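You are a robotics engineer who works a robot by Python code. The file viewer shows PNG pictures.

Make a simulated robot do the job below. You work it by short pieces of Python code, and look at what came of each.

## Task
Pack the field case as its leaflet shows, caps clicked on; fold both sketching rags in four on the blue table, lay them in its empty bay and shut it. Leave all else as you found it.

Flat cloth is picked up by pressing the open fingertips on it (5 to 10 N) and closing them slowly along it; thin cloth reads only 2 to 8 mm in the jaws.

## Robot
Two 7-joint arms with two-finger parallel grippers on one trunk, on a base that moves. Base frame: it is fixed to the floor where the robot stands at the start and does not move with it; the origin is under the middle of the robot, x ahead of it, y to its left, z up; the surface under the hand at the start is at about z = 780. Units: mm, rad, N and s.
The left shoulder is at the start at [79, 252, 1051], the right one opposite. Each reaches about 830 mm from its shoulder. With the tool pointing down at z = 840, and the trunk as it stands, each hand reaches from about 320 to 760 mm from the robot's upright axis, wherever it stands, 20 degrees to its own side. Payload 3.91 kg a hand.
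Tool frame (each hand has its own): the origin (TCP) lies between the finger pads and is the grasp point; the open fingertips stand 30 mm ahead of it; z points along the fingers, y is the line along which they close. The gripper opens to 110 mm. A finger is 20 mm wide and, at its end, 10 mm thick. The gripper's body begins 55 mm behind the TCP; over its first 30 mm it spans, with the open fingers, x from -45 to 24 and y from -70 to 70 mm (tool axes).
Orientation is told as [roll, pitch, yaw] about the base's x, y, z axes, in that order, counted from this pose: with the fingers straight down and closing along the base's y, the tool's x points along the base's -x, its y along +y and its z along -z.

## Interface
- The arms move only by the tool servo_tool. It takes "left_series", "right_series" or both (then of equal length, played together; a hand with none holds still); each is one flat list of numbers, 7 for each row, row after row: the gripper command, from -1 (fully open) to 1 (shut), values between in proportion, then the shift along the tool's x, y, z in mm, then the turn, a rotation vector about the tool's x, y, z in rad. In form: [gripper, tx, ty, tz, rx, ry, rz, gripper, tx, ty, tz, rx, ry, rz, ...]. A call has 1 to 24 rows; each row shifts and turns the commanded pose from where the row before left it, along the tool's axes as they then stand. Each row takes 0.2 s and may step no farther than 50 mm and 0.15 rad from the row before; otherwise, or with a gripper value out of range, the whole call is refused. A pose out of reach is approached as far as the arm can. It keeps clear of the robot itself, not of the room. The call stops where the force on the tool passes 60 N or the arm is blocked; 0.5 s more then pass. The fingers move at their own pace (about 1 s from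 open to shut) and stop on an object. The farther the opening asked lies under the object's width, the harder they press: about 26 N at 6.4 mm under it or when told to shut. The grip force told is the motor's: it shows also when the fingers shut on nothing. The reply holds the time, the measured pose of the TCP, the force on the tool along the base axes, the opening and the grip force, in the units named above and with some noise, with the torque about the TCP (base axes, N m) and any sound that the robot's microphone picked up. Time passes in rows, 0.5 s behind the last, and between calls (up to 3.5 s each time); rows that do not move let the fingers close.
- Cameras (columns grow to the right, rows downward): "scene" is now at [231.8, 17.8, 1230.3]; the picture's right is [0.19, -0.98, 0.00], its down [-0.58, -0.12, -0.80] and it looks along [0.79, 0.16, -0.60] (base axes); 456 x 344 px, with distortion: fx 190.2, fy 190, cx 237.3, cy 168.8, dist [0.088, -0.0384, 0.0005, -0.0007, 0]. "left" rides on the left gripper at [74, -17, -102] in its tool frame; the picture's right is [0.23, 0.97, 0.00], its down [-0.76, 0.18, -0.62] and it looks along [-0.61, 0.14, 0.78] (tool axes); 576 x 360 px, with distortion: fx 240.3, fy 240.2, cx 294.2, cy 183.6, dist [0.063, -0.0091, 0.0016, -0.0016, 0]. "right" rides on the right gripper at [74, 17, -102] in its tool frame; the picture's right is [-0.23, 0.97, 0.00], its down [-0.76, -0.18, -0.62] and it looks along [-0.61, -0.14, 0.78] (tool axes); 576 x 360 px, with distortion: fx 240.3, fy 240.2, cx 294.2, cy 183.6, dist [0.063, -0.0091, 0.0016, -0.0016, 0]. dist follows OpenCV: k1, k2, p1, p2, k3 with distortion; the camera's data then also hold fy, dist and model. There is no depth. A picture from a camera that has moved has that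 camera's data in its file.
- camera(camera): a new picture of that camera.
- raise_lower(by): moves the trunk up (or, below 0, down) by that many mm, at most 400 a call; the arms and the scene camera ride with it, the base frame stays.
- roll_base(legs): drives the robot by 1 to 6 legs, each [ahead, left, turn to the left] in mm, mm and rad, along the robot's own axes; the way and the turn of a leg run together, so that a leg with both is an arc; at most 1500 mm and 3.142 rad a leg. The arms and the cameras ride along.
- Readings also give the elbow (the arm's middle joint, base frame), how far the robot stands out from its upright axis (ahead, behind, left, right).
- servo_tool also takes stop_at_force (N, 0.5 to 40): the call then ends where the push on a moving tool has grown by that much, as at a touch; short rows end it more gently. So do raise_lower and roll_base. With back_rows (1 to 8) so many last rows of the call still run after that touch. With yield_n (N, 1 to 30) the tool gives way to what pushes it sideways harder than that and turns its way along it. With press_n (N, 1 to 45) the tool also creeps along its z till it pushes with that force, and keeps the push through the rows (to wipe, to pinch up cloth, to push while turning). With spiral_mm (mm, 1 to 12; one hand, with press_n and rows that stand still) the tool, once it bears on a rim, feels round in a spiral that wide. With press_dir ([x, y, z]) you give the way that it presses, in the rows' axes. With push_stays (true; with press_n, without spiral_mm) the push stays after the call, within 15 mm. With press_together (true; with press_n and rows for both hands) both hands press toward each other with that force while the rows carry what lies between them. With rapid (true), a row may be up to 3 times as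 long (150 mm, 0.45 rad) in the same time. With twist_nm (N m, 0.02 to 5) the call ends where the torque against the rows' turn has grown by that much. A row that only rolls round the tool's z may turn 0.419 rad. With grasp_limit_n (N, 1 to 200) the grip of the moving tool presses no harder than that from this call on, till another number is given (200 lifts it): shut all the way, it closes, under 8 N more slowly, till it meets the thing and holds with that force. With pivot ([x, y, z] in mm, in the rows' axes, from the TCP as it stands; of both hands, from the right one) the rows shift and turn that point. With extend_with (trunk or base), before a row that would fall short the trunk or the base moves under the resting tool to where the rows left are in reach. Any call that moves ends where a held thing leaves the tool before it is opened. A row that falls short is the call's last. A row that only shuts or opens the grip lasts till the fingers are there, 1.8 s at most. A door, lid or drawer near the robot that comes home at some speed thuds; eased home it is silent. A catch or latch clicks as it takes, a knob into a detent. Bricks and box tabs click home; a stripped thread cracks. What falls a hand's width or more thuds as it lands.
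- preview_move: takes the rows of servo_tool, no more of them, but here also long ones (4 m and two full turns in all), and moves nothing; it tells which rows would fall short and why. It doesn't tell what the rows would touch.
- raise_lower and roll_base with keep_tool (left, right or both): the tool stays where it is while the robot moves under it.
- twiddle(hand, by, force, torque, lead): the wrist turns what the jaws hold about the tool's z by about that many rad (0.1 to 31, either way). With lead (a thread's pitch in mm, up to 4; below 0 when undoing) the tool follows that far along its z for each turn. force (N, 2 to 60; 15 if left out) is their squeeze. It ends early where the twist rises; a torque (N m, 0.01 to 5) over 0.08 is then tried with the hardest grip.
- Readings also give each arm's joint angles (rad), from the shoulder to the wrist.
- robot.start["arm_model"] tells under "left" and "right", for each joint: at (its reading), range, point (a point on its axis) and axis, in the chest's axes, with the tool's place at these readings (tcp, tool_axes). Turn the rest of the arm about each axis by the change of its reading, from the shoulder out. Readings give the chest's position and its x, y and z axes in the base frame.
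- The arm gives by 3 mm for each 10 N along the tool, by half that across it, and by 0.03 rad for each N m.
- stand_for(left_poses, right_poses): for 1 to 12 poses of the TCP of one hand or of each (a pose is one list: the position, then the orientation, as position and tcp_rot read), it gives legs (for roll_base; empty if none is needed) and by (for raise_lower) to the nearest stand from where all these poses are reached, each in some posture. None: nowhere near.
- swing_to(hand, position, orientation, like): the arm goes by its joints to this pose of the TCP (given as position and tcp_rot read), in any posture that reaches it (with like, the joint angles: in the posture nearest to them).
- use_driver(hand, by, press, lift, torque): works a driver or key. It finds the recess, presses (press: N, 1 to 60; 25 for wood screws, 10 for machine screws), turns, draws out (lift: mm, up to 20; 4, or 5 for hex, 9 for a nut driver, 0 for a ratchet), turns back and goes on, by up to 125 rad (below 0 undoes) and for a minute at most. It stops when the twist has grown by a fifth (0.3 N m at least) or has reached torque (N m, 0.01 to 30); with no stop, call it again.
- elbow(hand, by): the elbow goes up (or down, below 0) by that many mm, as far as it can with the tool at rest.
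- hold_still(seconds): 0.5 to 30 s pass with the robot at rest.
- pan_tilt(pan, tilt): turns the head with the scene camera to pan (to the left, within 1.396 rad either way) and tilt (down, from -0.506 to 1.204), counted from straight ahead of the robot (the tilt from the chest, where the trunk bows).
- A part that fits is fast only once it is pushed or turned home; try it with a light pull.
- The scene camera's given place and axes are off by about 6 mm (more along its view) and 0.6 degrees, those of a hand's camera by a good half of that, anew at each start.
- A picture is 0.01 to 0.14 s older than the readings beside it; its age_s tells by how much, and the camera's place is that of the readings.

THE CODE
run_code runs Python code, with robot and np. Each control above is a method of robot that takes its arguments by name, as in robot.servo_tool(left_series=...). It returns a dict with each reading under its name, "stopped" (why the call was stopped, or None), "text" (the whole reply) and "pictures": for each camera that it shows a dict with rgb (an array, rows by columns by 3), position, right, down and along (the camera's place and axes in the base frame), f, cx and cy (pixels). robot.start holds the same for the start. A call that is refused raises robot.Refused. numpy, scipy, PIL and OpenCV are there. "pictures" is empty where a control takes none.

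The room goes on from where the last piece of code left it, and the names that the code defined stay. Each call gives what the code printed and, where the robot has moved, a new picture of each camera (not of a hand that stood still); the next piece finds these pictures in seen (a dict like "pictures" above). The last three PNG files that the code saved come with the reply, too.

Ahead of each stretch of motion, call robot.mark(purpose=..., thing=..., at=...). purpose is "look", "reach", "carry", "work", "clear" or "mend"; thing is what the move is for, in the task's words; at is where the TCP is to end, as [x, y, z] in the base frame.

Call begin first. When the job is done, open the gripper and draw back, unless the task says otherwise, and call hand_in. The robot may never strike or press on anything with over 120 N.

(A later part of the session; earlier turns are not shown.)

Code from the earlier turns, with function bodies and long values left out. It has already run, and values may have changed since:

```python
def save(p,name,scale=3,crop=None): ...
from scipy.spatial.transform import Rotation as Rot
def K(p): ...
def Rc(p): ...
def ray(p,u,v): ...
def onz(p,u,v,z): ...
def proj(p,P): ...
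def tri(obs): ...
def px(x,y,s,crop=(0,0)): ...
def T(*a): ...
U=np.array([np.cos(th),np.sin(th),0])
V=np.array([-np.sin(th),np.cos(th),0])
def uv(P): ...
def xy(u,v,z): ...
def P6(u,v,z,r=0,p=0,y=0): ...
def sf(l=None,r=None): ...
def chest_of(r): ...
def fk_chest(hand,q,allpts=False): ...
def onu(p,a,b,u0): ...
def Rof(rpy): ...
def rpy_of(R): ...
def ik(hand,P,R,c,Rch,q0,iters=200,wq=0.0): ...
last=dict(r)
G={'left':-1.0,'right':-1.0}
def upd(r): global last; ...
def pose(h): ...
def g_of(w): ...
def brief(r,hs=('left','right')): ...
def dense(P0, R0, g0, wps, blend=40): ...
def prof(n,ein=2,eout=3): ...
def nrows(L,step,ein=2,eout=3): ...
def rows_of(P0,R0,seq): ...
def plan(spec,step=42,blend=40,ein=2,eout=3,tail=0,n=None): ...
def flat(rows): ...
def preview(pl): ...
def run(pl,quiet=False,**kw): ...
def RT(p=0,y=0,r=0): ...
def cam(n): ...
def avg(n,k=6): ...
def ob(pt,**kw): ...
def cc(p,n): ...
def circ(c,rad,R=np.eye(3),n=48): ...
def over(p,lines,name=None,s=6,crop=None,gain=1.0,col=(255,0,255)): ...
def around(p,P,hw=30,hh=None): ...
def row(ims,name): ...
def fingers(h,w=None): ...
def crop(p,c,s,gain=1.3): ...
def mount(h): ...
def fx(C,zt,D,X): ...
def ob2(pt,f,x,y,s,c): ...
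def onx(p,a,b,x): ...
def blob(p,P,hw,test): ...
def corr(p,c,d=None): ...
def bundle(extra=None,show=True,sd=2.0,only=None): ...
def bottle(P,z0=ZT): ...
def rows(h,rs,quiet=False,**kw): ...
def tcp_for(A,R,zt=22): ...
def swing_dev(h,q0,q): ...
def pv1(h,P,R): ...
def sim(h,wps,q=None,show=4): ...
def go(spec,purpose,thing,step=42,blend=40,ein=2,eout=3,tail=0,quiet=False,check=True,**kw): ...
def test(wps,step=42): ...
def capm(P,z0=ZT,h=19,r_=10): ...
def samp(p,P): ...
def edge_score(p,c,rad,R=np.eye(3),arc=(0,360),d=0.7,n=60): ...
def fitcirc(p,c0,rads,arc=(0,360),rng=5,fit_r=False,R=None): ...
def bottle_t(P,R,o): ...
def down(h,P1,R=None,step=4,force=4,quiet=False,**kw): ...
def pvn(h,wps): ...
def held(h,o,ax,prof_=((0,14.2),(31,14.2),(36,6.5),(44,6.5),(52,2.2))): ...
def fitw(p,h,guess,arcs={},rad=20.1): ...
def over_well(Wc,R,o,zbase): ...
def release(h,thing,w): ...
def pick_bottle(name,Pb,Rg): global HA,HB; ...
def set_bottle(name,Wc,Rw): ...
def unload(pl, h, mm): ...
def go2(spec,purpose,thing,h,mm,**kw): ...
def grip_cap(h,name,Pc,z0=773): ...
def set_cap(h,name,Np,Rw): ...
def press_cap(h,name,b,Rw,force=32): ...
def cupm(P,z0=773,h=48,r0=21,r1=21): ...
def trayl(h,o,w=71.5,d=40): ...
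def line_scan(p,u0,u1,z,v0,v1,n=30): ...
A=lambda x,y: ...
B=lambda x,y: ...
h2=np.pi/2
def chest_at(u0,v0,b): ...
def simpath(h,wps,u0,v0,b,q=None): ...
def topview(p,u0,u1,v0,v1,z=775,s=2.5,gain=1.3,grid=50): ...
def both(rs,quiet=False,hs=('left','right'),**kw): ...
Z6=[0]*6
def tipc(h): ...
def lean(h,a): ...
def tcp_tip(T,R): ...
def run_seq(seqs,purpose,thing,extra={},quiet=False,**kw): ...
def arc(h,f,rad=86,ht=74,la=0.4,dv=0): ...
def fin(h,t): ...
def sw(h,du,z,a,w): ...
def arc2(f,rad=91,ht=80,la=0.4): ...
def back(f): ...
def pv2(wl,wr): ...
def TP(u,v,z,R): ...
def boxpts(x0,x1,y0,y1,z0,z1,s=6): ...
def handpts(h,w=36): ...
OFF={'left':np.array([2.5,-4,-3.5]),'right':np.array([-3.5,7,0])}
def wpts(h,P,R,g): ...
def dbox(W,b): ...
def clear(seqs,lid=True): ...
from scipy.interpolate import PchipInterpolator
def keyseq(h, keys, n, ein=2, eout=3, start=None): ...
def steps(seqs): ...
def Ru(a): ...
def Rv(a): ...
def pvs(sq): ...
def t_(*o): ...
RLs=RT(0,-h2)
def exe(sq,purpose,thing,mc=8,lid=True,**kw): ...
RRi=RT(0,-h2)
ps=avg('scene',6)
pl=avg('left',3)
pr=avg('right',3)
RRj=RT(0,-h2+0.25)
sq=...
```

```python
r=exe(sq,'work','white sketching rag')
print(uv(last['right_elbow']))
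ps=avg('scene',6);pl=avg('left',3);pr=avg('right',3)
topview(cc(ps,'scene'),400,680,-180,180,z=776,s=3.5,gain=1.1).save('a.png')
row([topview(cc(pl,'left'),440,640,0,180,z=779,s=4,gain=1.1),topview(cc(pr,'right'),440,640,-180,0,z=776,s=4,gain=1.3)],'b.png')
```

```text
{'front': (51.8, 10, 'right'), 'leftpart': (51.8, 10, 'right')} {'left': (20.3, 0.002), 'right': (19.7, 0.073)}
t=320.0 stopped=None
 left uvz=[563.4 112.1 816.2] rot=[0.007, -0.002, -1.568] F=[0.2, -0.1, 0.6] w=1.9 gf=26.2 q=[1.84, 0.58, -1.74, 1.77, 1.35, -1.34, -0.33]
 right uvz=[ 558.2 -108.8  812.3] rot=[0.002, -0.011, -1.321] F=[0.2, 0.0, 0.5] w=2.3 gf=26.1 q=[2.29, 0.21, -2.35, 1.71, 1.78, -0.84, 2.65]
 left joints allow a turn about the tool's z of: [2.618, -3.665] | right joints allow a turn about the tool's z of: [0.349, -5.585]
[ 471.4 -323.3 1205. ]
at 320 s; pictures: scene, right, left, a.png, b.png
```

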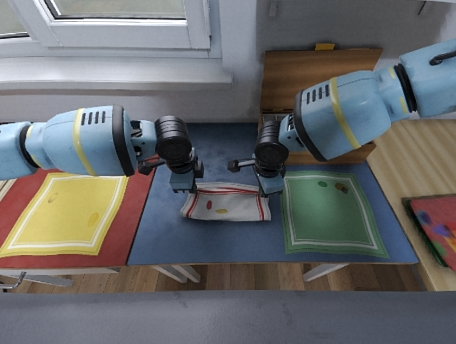

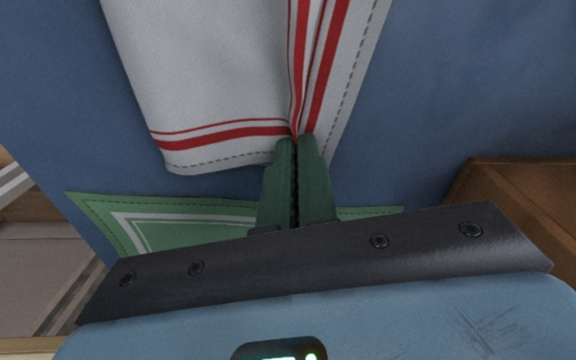

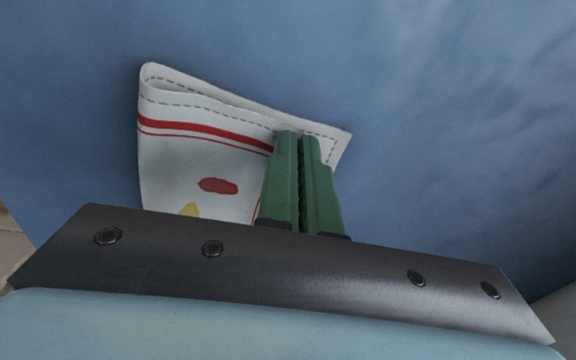

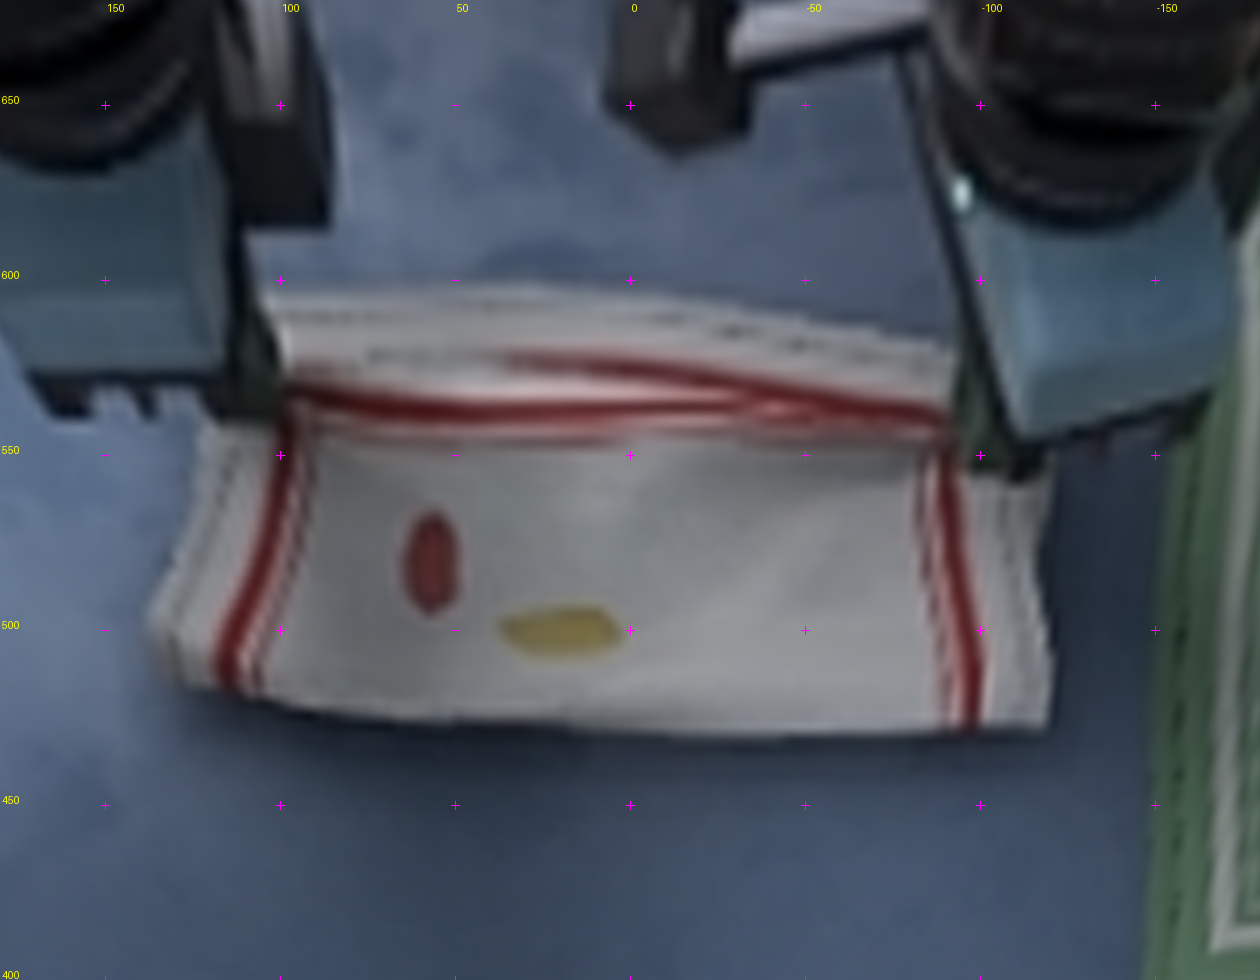

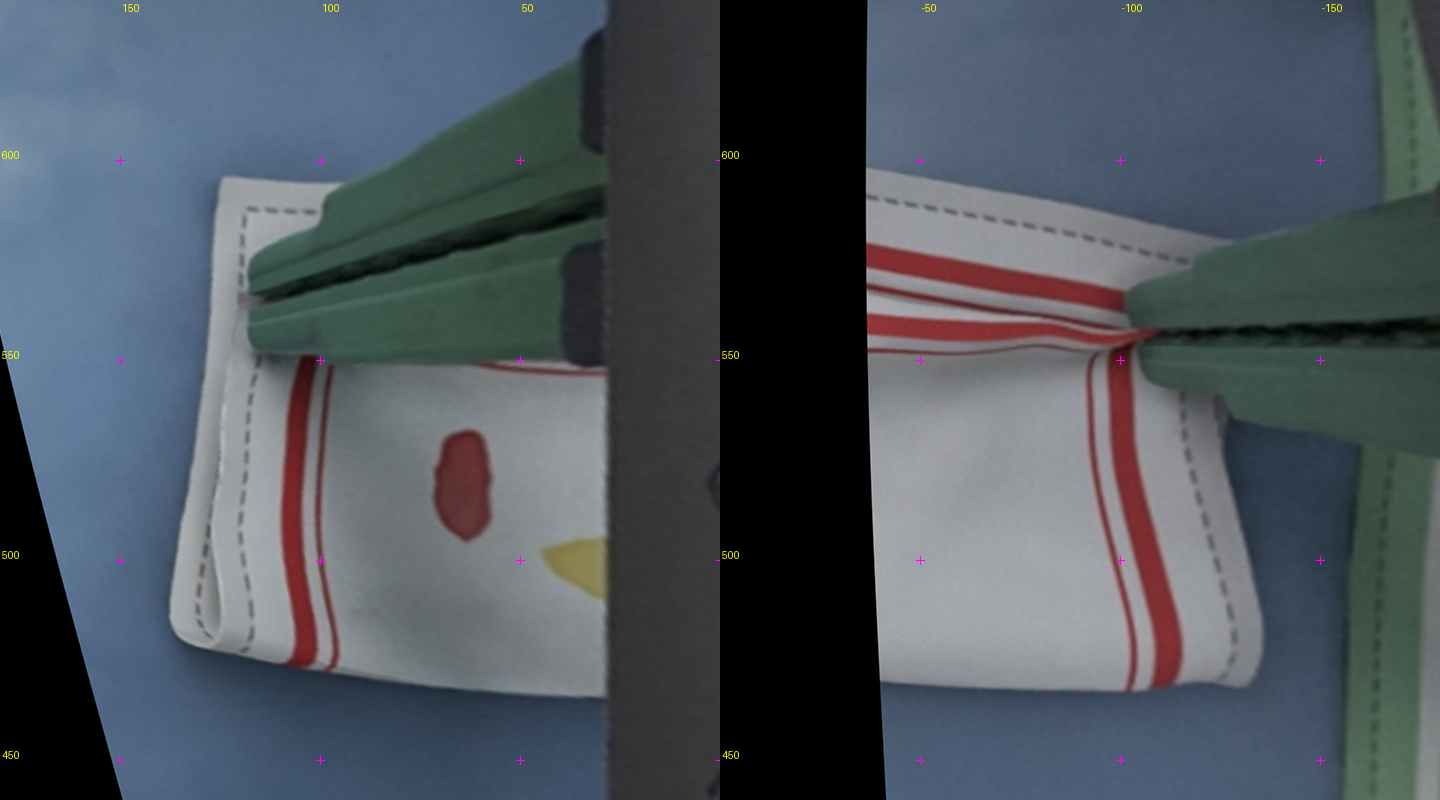

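```python
pl=avg('left',5);pr=avg('right',6);ps=avg('scene',12)
crop(pr,(240,0,420,180),7,1.5).save('a.png');crop(ps,(175,170,280,230),14,1.0).save('b.png');crop(pl,(230,90,380,250),7,1.2).save('c.png')
```

```text
at 320 s; pictures: a.png, b.png, c.png
```

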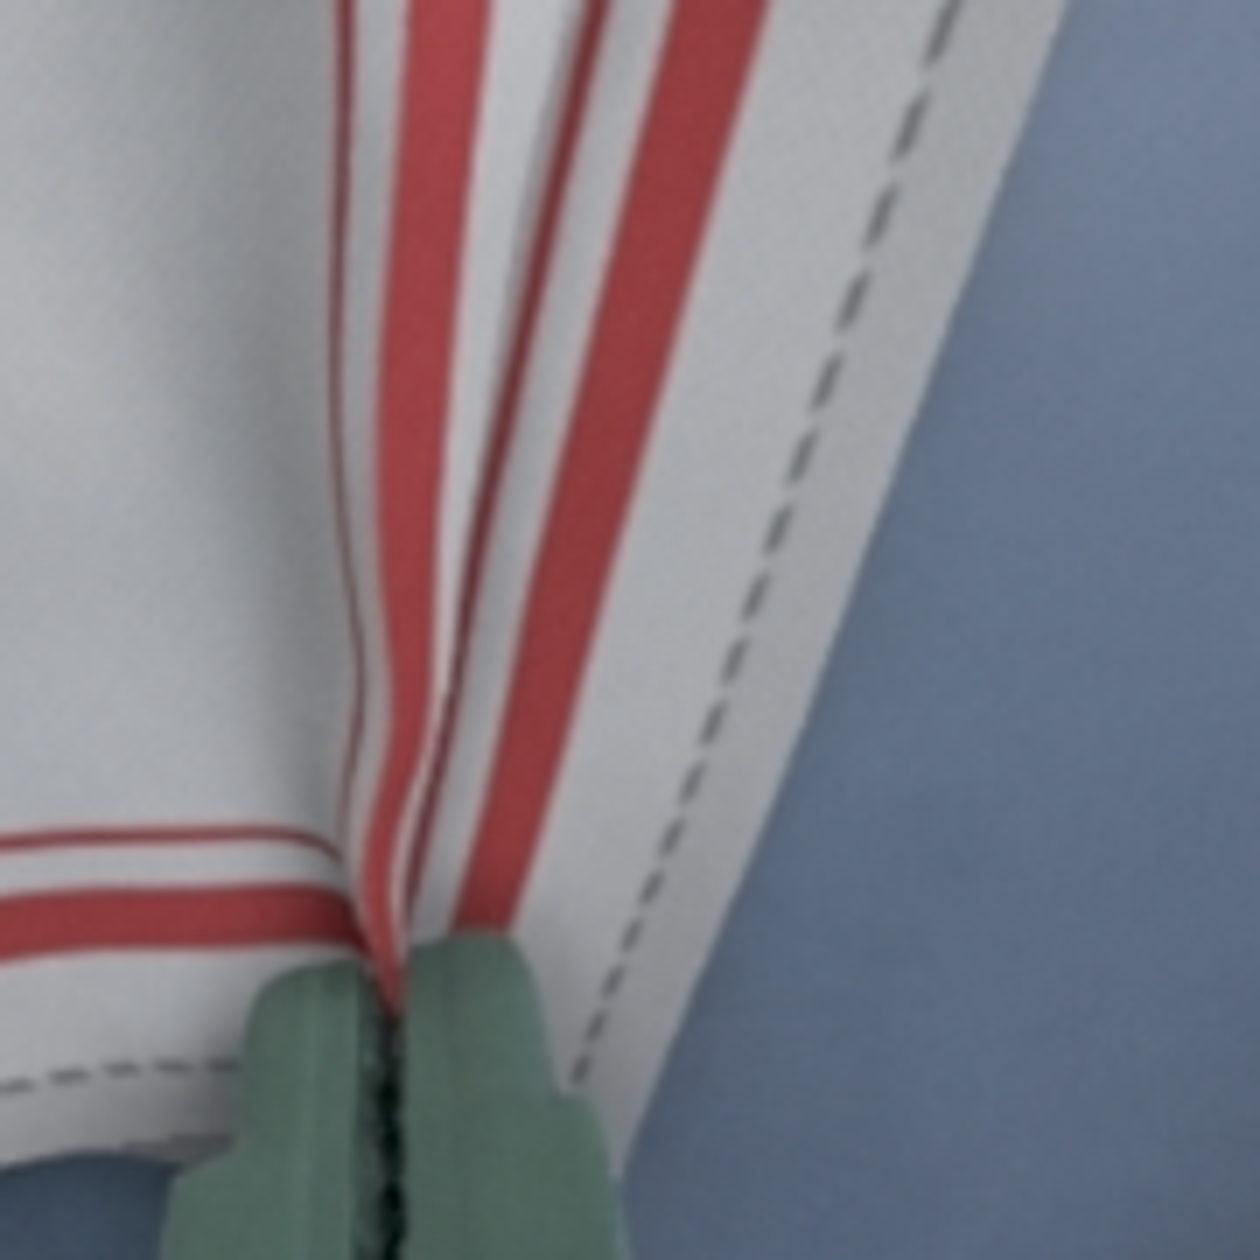

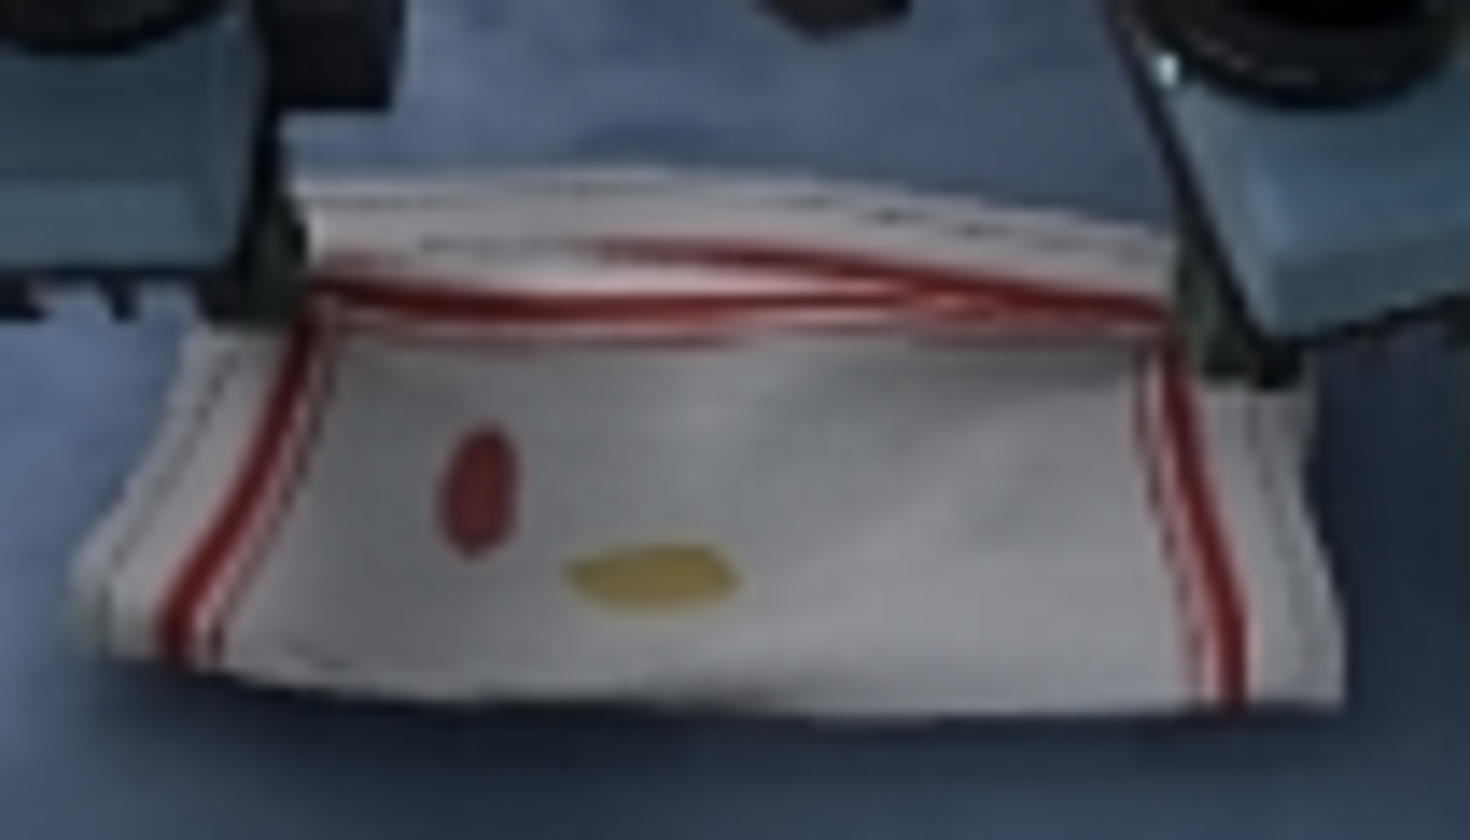

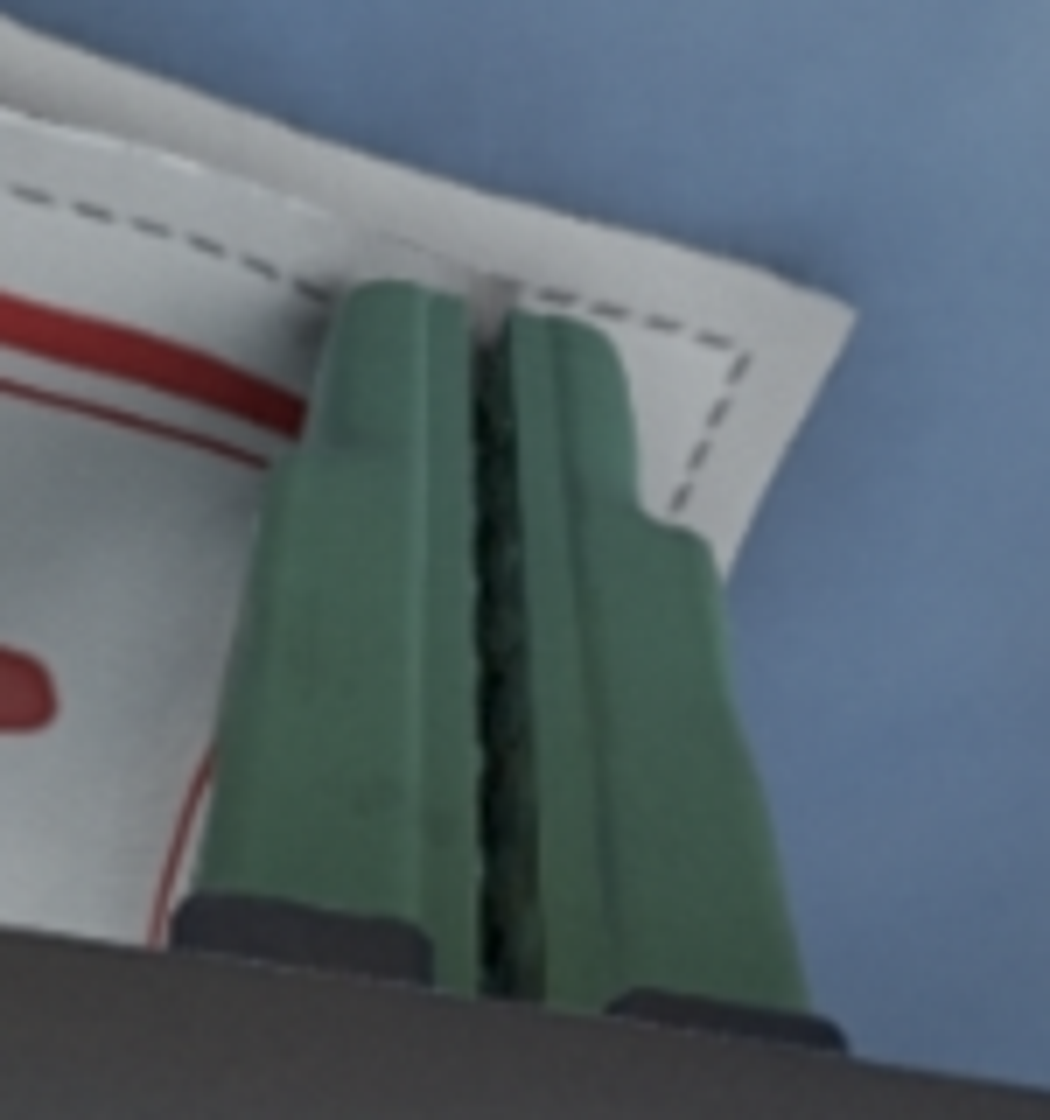

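```python
sq={'left':keyseq('left',[(1,(562,113,785.5),Rv(-0.25)@RLs,None)],4,ein=1,eout=1),
    'right':keyseq('right',[(1,(550,-109,782),Rv(-0.25)@RRj,None)],4,ein=1,eout=1)}
r=exe(sq,'work','white sketching rag',quiet=True)
s2={}
for h,(u,v,z) in (('left',(562,113,785.5)),('right',(550,-109,782))):
    P,R=pose(h);s2[h]=[(P+[0,0,1.5],R,g_of(20)),(P+[0,0,4],R,g_of(36))]
    s2[h]+=keyseq(h,[(1,(u-2,v,z+50),RLs if h=='left' else RT(0,-h2+0.6),36)],5,ein=1,eout=2,start=s2[h][-1])
r=exe(s2,'clear','white sketching rag')
ps=avg('scene',8);pl=avg('left',3);pr=avg('right',3)
topview(cc(ps,'scene'),430,650,-180,180,z=777,s=4,gain=1.0).save('a.png')
row([topview(cc(pl,'left'),440,640,0,180,z=779,s=4,gain=1.1),topview(cc(pr,'right'),440,640,-180,0,z=776,s=4,gain=1.3)],'b.png')
```

```text
{'front': (57.3, 0, 'right'), 'leftpart': (57.3, 0, 'right')} {'left': (3.0, 0.081), 'right': (5.2, 0.082)}
{} {'left': (13.5, 0.07), 'right': (13.5, 0.12)}
t=323.4 stopped=None
 left uvz=[560.1 113.9 865.9] rot=[0.0, -0.004, -1.571] F=[0.4, -0.3, 0.4] w=35.7 gf=0.1 q=[1.92, 0.61, -1.68, 1.84, 1.44, -1.42, -0.32]
 right uvz=[ 547.4 -108.7  862.2] rot=[0.003, -0.002, -0.974] F=[-0.1, 0.4, 0.3] w=35.7 gf=0.1 q=[2.08, 0.44, -1.89, 1.82, 1.53, -1.27, 2.35]
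 left joints allow a turn about the tool's z of: [2.618, -3.316] | right joints allow a turn about the tool's z of: [0.524, -5.236]
at 323 s; pictures: scene, right, left, a.png, b.png
```

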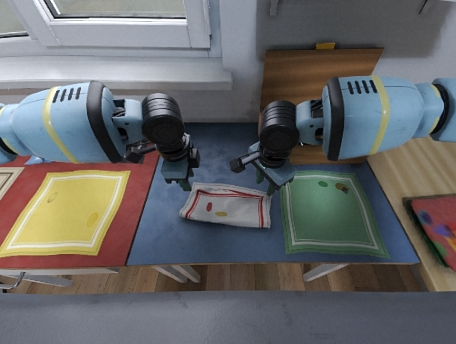

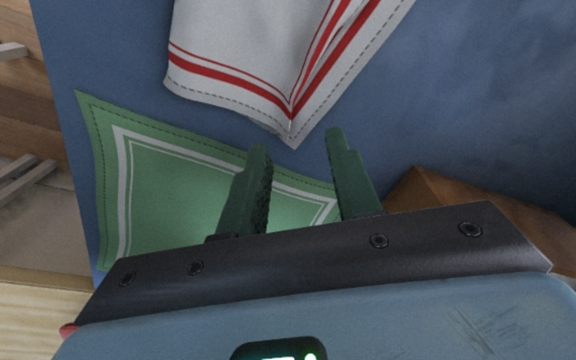

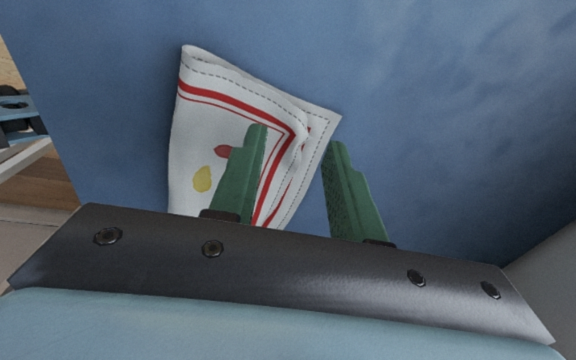

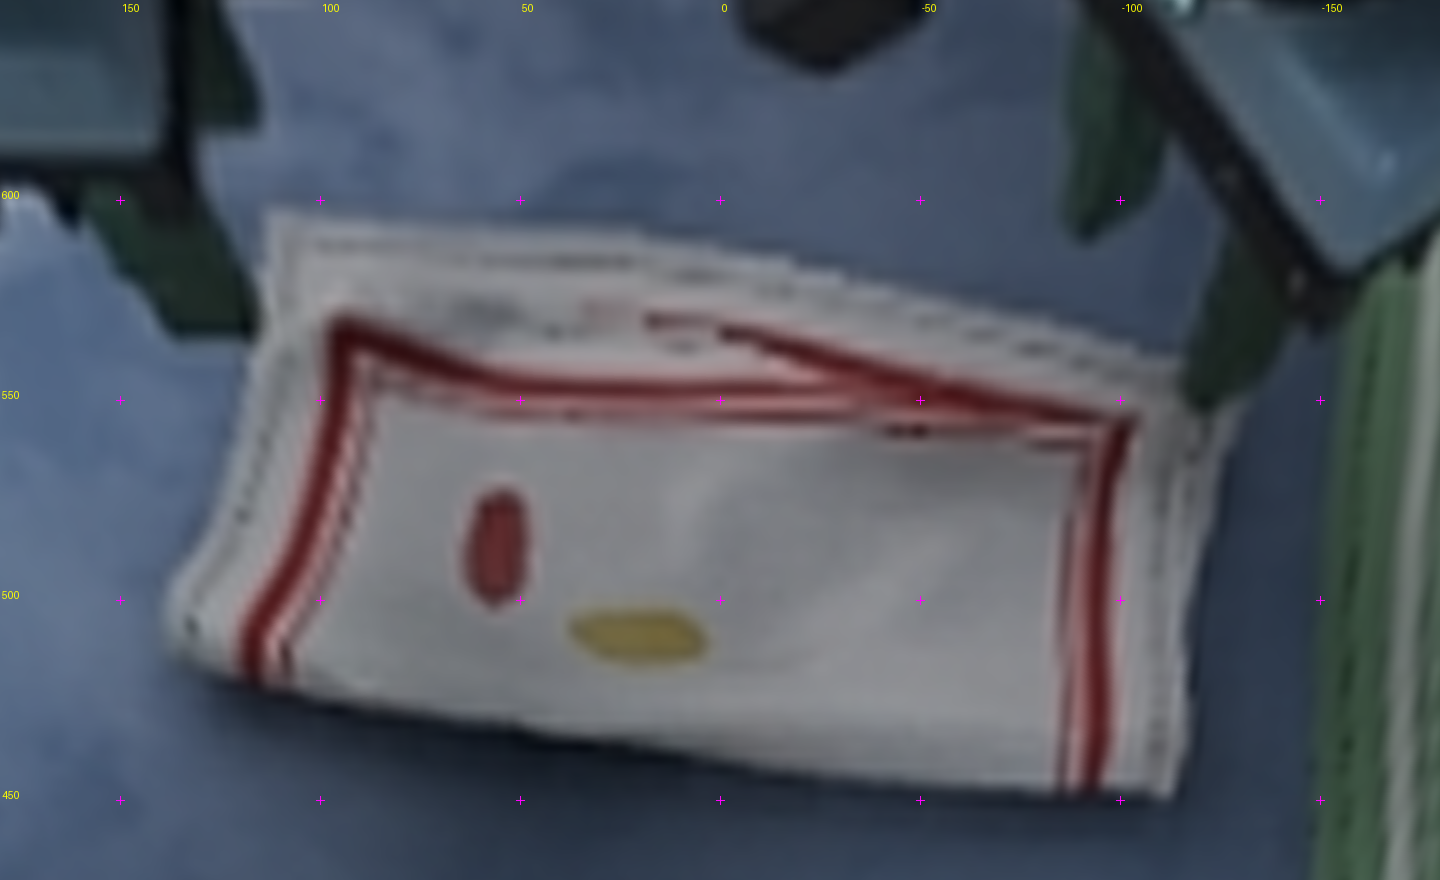

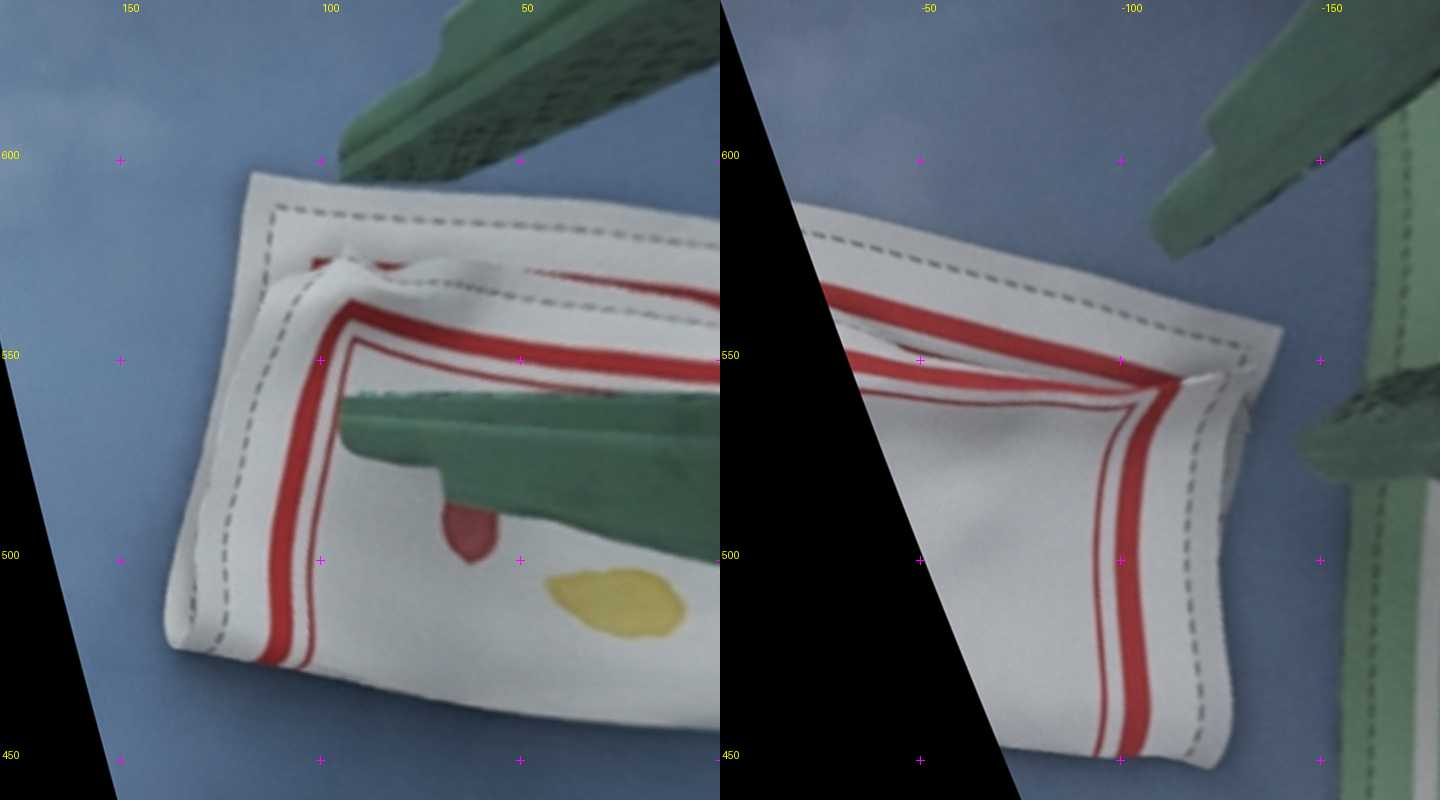

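```python
def RO(y,t): return RT(0,y)@Rot.from_rotvec([0,-t,0]).as_matrix()   # top leans to the camera's side by t
yw=-0.15
RFar=RO(-np.pi+yw,0.12);RNear=RO(yw,0.14)
sq={'left':keyseq('left',[(0.5,(585,85,835),RO(-2.45,0.08),42),(0.88,(573,-3,812),RFar,42),(1,(571,-8,796),None,42)],17,ein=2,eout=3),
    'right':keyseq('right',[(0.5,(478,-85,830),RO(-0.4,0.14),42),(0.88,(480,-6,811),RNear,42),(1,(481,-1,796),None,42)],17,ein=2,eout=3)}
r=exe(sq,'reach','white sketching rag')
pl=avg('left',4);pr=avg('right',4)
topview(cc(pl,'left'),480,640,-160,160,z=779,s=4.5,gain=1.1).save('a.png');topview(cc(pr,'right'),420,600,-160,160,z=777,s=4.5,gain=1.3).save('b.png')
```

```text
{'hands': (21.5, 11)} {'left': (21.6, 0.153), 'right': (18.6, 0.081)}
Traceback (most recent call last):
  File "code135", line 6, in <module>
    r=exe(sq,'reach','white sketching rag')
  File "code123", line 4, in exe
    assert all(v[0]<=49 and v[1]<=0.149 for v in s.values()),'steps'
           ~~~^^^^^^^^^^^^^^^^^^^^^^^^^^^^^^^^^^^^^^^^^^^^^^
AssertionError: steps
at 323 s; pictures: none, as the robot has not moved
```

```python
sq={'left':keyseq('left',[(0.5,(585,85,835),RO(-2.45,0.08),42),(0.88,(573,-3,812),RFar,42),(1,(571,-8,796),None,42)],18,ein=2,eout=3),
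    'right':keyseq('right',[(0.5,(478,-85,830),RO(-0.4,0.14),42),(0.88,(480,-6,811),RNear,42),(1,(481,-1,796),None,42)],18,ein=2,eout=3)}
r=exe(sq,'reach','white sketching rag')
pl=avg('left',4);pr=avg('right',4)
topview(cc(pl,'left'),480,640,-160,160,z=779,s=4.5,gain=1.1).save('a.png');topview(cc(pr,'right'),420,600,-160,160,z=777,s=4.5,gain=1.3).save('b.png')
```

```text
{'hands': (21.4, 12)} {'left': (20.6, 0.143), 'right': (17.8, 0.076)}
t=327.4 stopped=None
 left uvz=[574.7  -9.1 824.7] rot=[-0.006, -0.117, -3.29] F=[0.4, -0.3, 0.2] w=41.8 gf=0.1 q=[1.86, 0.2, -1.71, 1.42, 1.53, -1.44, -2.05]
 right uvz=[476.7  -0.  824.3] rot=[-0.005, -0.143, -0.147] F=[0.0, 0.2, 0.2] w=41.6 gf=0.0 q=[2.04, 0.09, -1.96, 1.86, 1.32, -1.25, 1.98]
 left joints allow a turn about the tool's z of: [0.873, -5.061] | right joints allow a turn about the tool's z of: [1.047, -4.887]
at 327 s; pictures: scene, right, left, a.png, b.png
```

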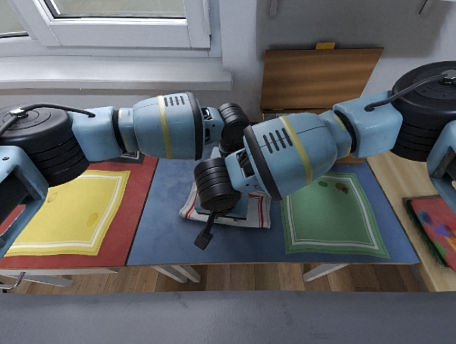

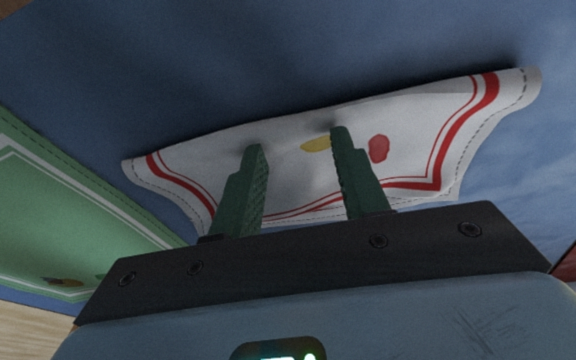

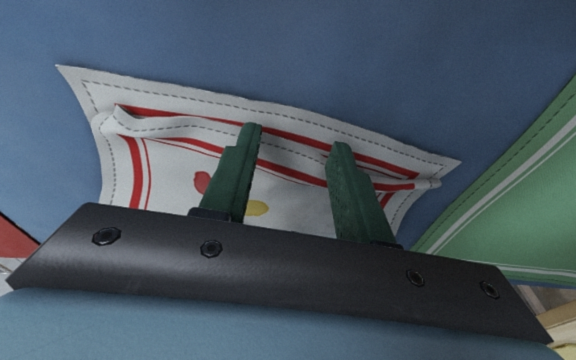

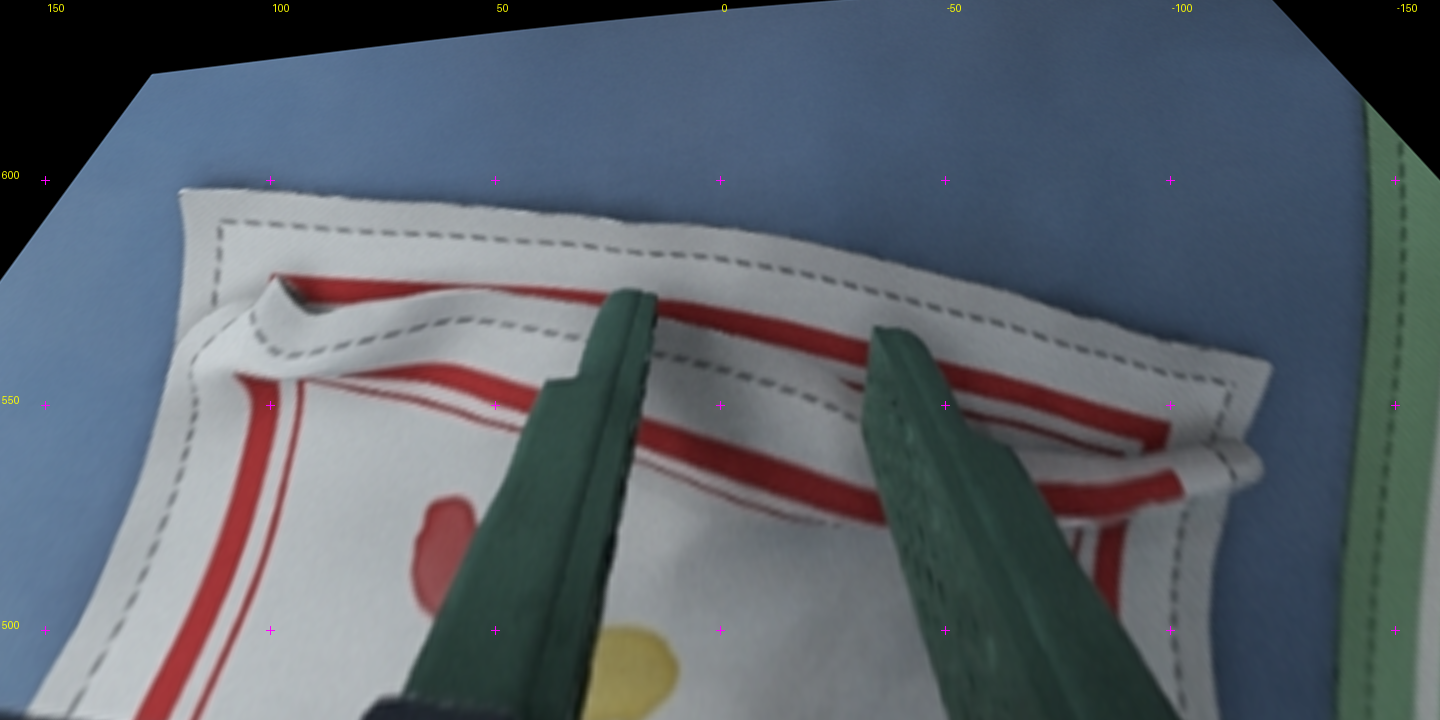

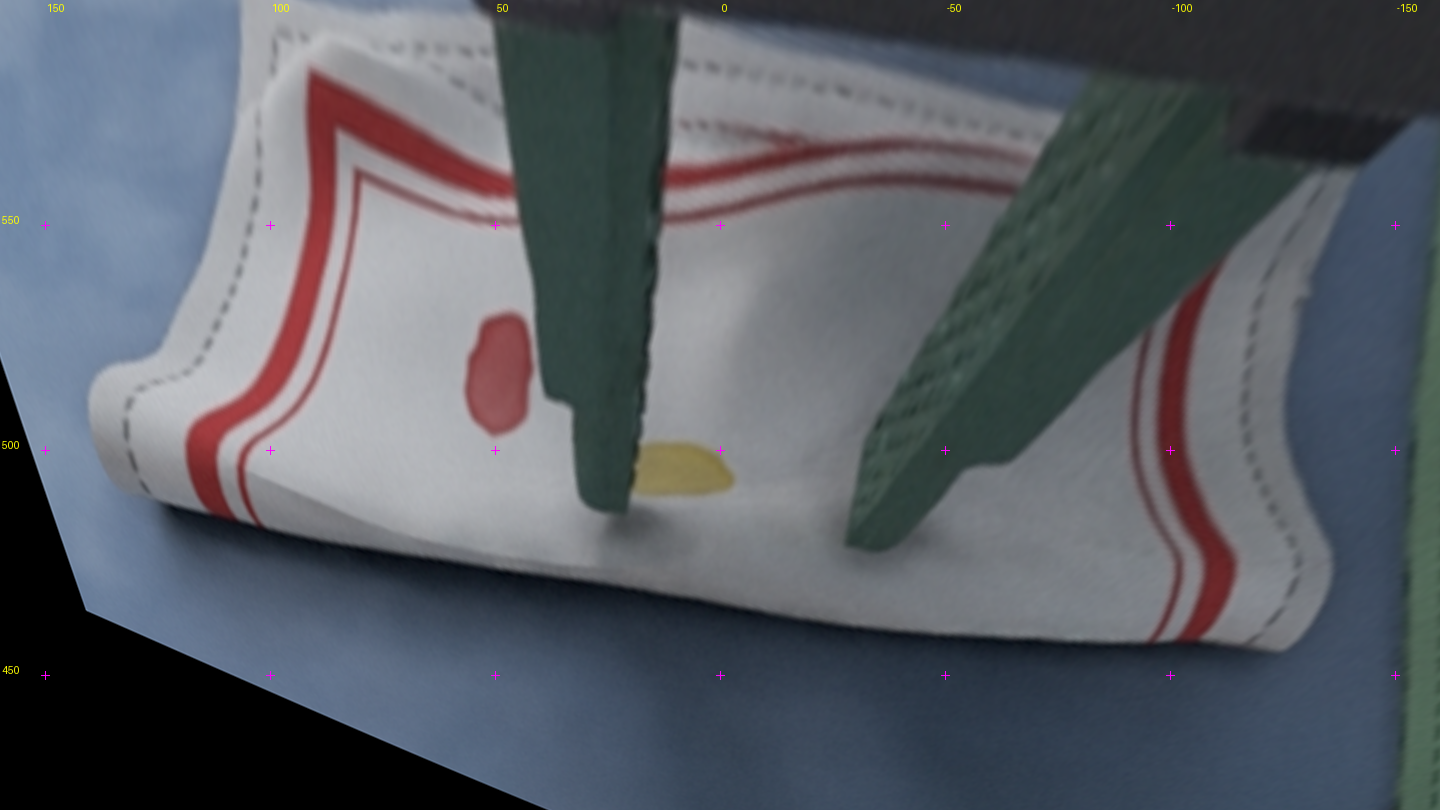

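```python
def press2(d,n=5,F=7,hs=('left','right'),quiet=False):
    ser={}
    for h in hs:
        R=pose(h)[1];dd=d.get(h,(0,0,0));t=R.T@(dd[0]*U+dd[1]*V+np.array([0,0,dd[2]]))
        ser[h+'_series']=flat([[G[h]]+list(t/2)+[0,0,0]]*2+[[G[h]]+Z6]*(n-2))
    r=upd(robot.servo_tool(press_n=F,**ser))
    if not quiet: brief(r,hs);print([uv(tipc(h)) for h in hs])
    return r
robot.mark(purpose='work',thing='white sketching rag',at=[float(a) for a in pose('left')[0]-[0,0,16]])
r=press2({'left':(5,7,-8),'right':(1,0,-8)})
r=both([[g_of(w)]+Z6 for w in(36,30,24,18,12,4)],press_n=7)
print(uv(tipc('left')),uv(tipc('right')))
pl=avg('left',4);pr=avg('right',4)
topview(cc(pl,'left'),480,640,-160,160,z=779,s=4.5,gain=1.1).save('a.png');topview(cc(pr,'right'),420,600,-160,160,z=777,s=4.5,gain=1.3).save('b.png')
```

```text
t=328.7 stopped=None
 left uvz=[578.1  -2.1 807.4] rot=[-0.007, -0.114, -3.29] F=[0.0, 0.1, 9.8] w=41.8 gf=0.3 q=[1.83, 0.2, -1.72, 1.4, 1.5, -1.41, -2.08]
 right uvz=[479.2   0.3 808.1] rot=[-0.002, -0.145, -0.147] F=[0.1, -0.7, 5.6] w=41.6 gf=0.1 q=[2.0, 0.09, -1.98, 1.83, 1.29, -1.23, 1.97]
 left joints allow a turn about the tool's z of: [0.873, -5.061] | right joints allow a turn about the tool's z of: [1.571, -5.061]
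[array([574.8,  -1.4, 777.6]), array([483.5,  -0.4, 778.4])]
t=331.7 stopped=None
 left uvz=[578.2  -2.7 807.5] rot=[-0.004, -0.114, -3.29] F=[-0.3, -1.0, 6.3] w=4.2 gf=0.0 q=[1.83, 0.2, -1.72, 1.4, 1.5, -1.41, -2.08]
 right uvz=[478.7   0.2 808. ] rot=[0.0, -0.148, -0.149] F=[0.7, -0.5, 7.8] w=5.9 gf=6.6 q=[2.0, 0.09, -1.98, 1.83, 1.28, -1.24, 1.98]
 left joints allow a turn about the tool's z of: [0.873, -5.061] | right joints allow a turn about the tool's z of: [1.571, -5.061]
[574.9  -2.  777.7] [483.   -0.5 778.3]
at 332 s; pictures: scene, right, left, a.png, b.png
```

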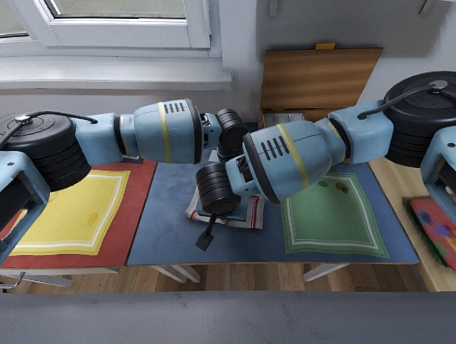

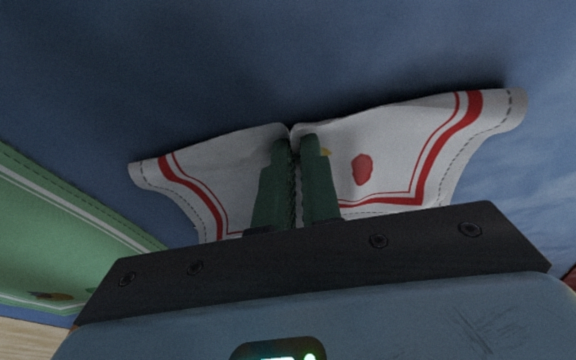

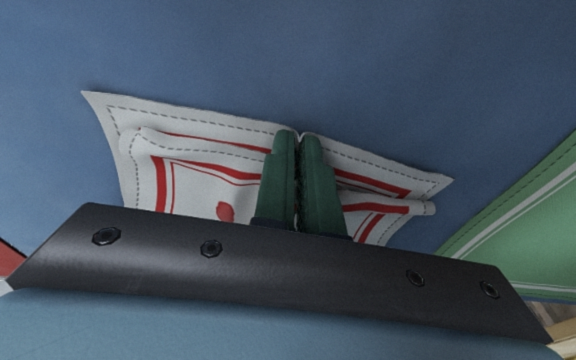

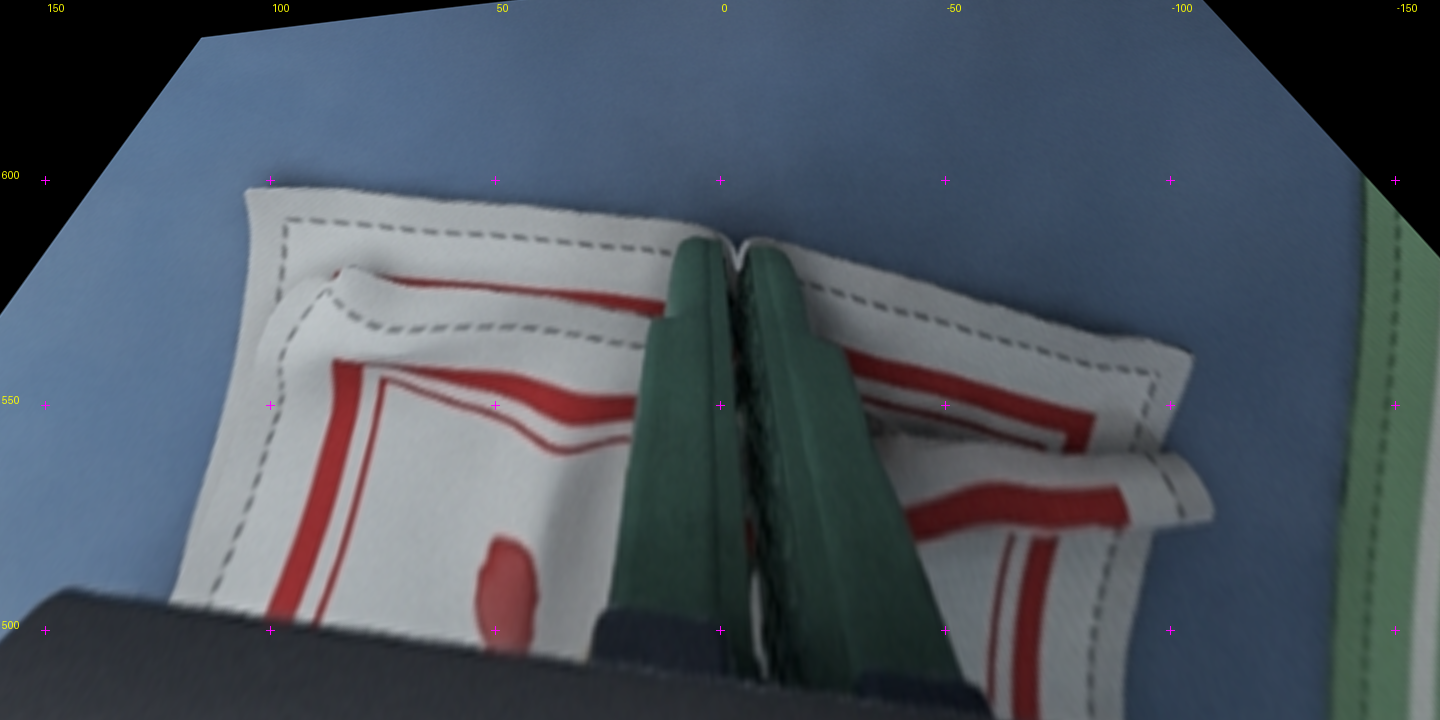

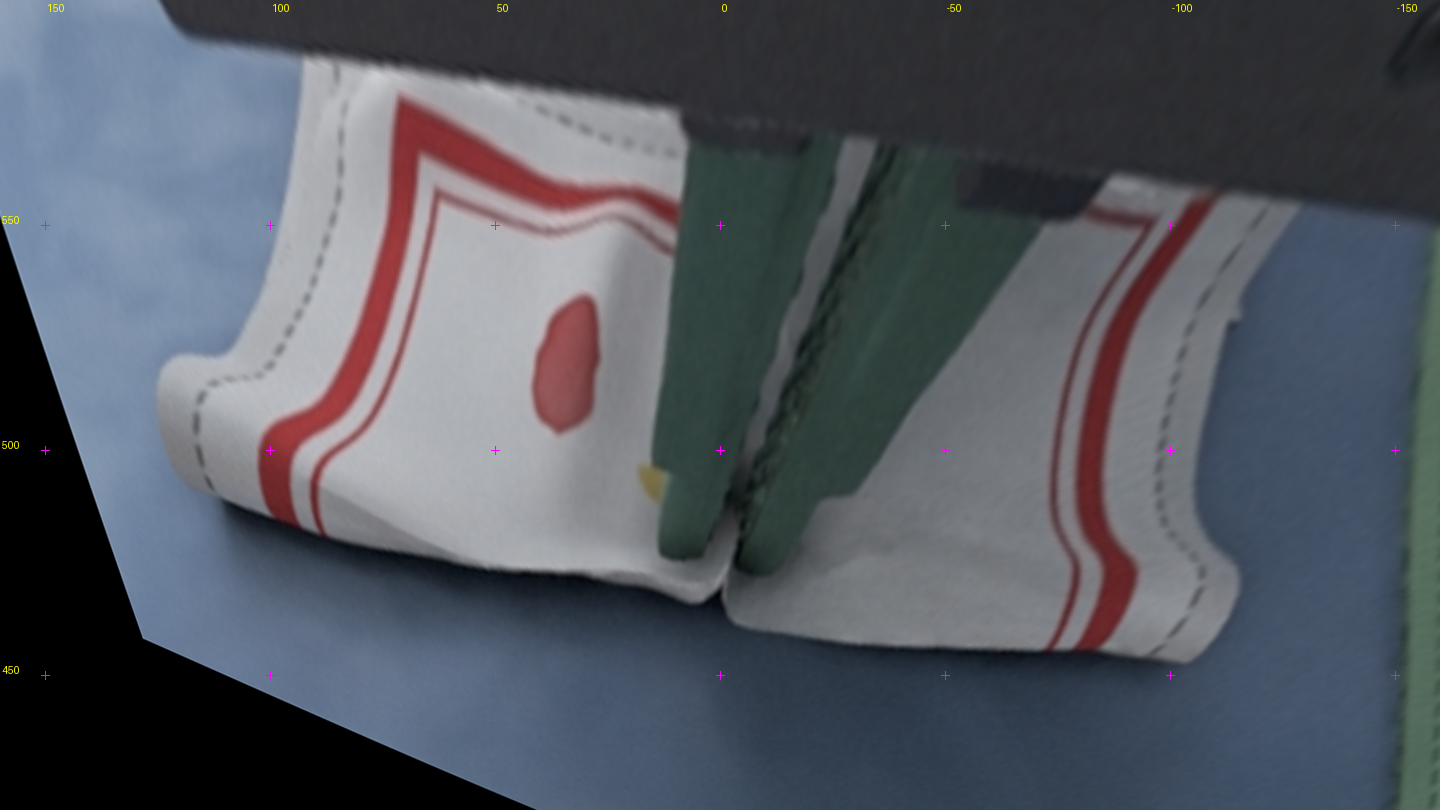

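```python
r=rows('left',[[1]+Z6],quiet=True);print(r['left_width'],r['left_grasp_force'])
def pairseq(keys,n,ein=2,eout=3,spacing=None):
    # keys: (s,(u,v,z) true mid of the tips, turn about z from now, lean about v)
    T={h:np.array(uv(tipc(h)))+OFF[h] for h in('left','right')};R0={h:pose(h)[1] for h in T}
    m0=(T['left']+T['right'])/2;d0=(T['left']-T['right'])/2
    ss=[0]+[k[0] for k in keys];Y=np.array([[*m0,0,0]]+[[*k[1],k[2],k[3]] for k in keys])
    f=PchipInterpolator(ss,Y) if len(ss)>2 else (lambda s:Y[0]+(Y[1]-Y[0])*s)
    out={'left':[],'right':[]}
    for s in np.clip(prof(n,ein,eout),0,1):
        y=f(s);Rz=Rot.from_rotvec([0,0,y[3]]).as_matrix();d=Rz@d0
        if spacing: d=d*(1+(spacing/2/np.linalg.norm(d0)-1)*min(1,s*3))
        for h,k in(('left',1),('right',-1)):
            R=Rv(y[4])@Rz@R0[h];out[h].append((tcp_tip(xy(*(y[:3]+k*d-OFF[h])),R),R,G[h]))
    print('mid',m0.round(1),'half',d0.round(1),'angle',round(float(np.arctan2(d0[1],d0[0])),3))
    return out
sq=pairseq([(0.27,(532,0,868),0.03,0),(0.42,(545,-3,912),0.25,0),(1,(625,-25,918),h2+0.125,0)],21,spacing=95)
r=exe(sq,'work','white sketching rag',extra={'left':3.5,'right':3.5})
ps=avg('scene',6);pl=avg('left',3);pr=avg('right',3)
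crop(ps,(170,90,320,220),8,1.2).save('a.png');crop(pl,(170,20,430,220),5,1.2).save('b.png');crop(pr,(170,20,430,220),5,1.4).save('c.png')
```

```text
2.5 25.6
mid [528.4   0.3 776.3] half [48.9 -6.2 -2.1] angle -0.126
{'shelf': (10.6, 20, 'right'), 'hands': (28.8, 7)} {'left': (20.0, 0.161), 'right': (20.2, 0.161)}
Traceback (most recent call last):
  File "code138", line 17, in <module>
    r=exe(sq,'work','white sketching rag',extra={'left':3.5,'right':3.5})
  File "code123", line 4, in exe
    assert all(v[0]<=49 and v[1]<=0.149 for v in s.values()),'steps'
           ~~~^^^^^^^^^^^^^^^^^^^^^^^^^^^^^^^^^^^^^^^^^^^^^^
AssertionError: steps
at 332 s; pictures: scene
```

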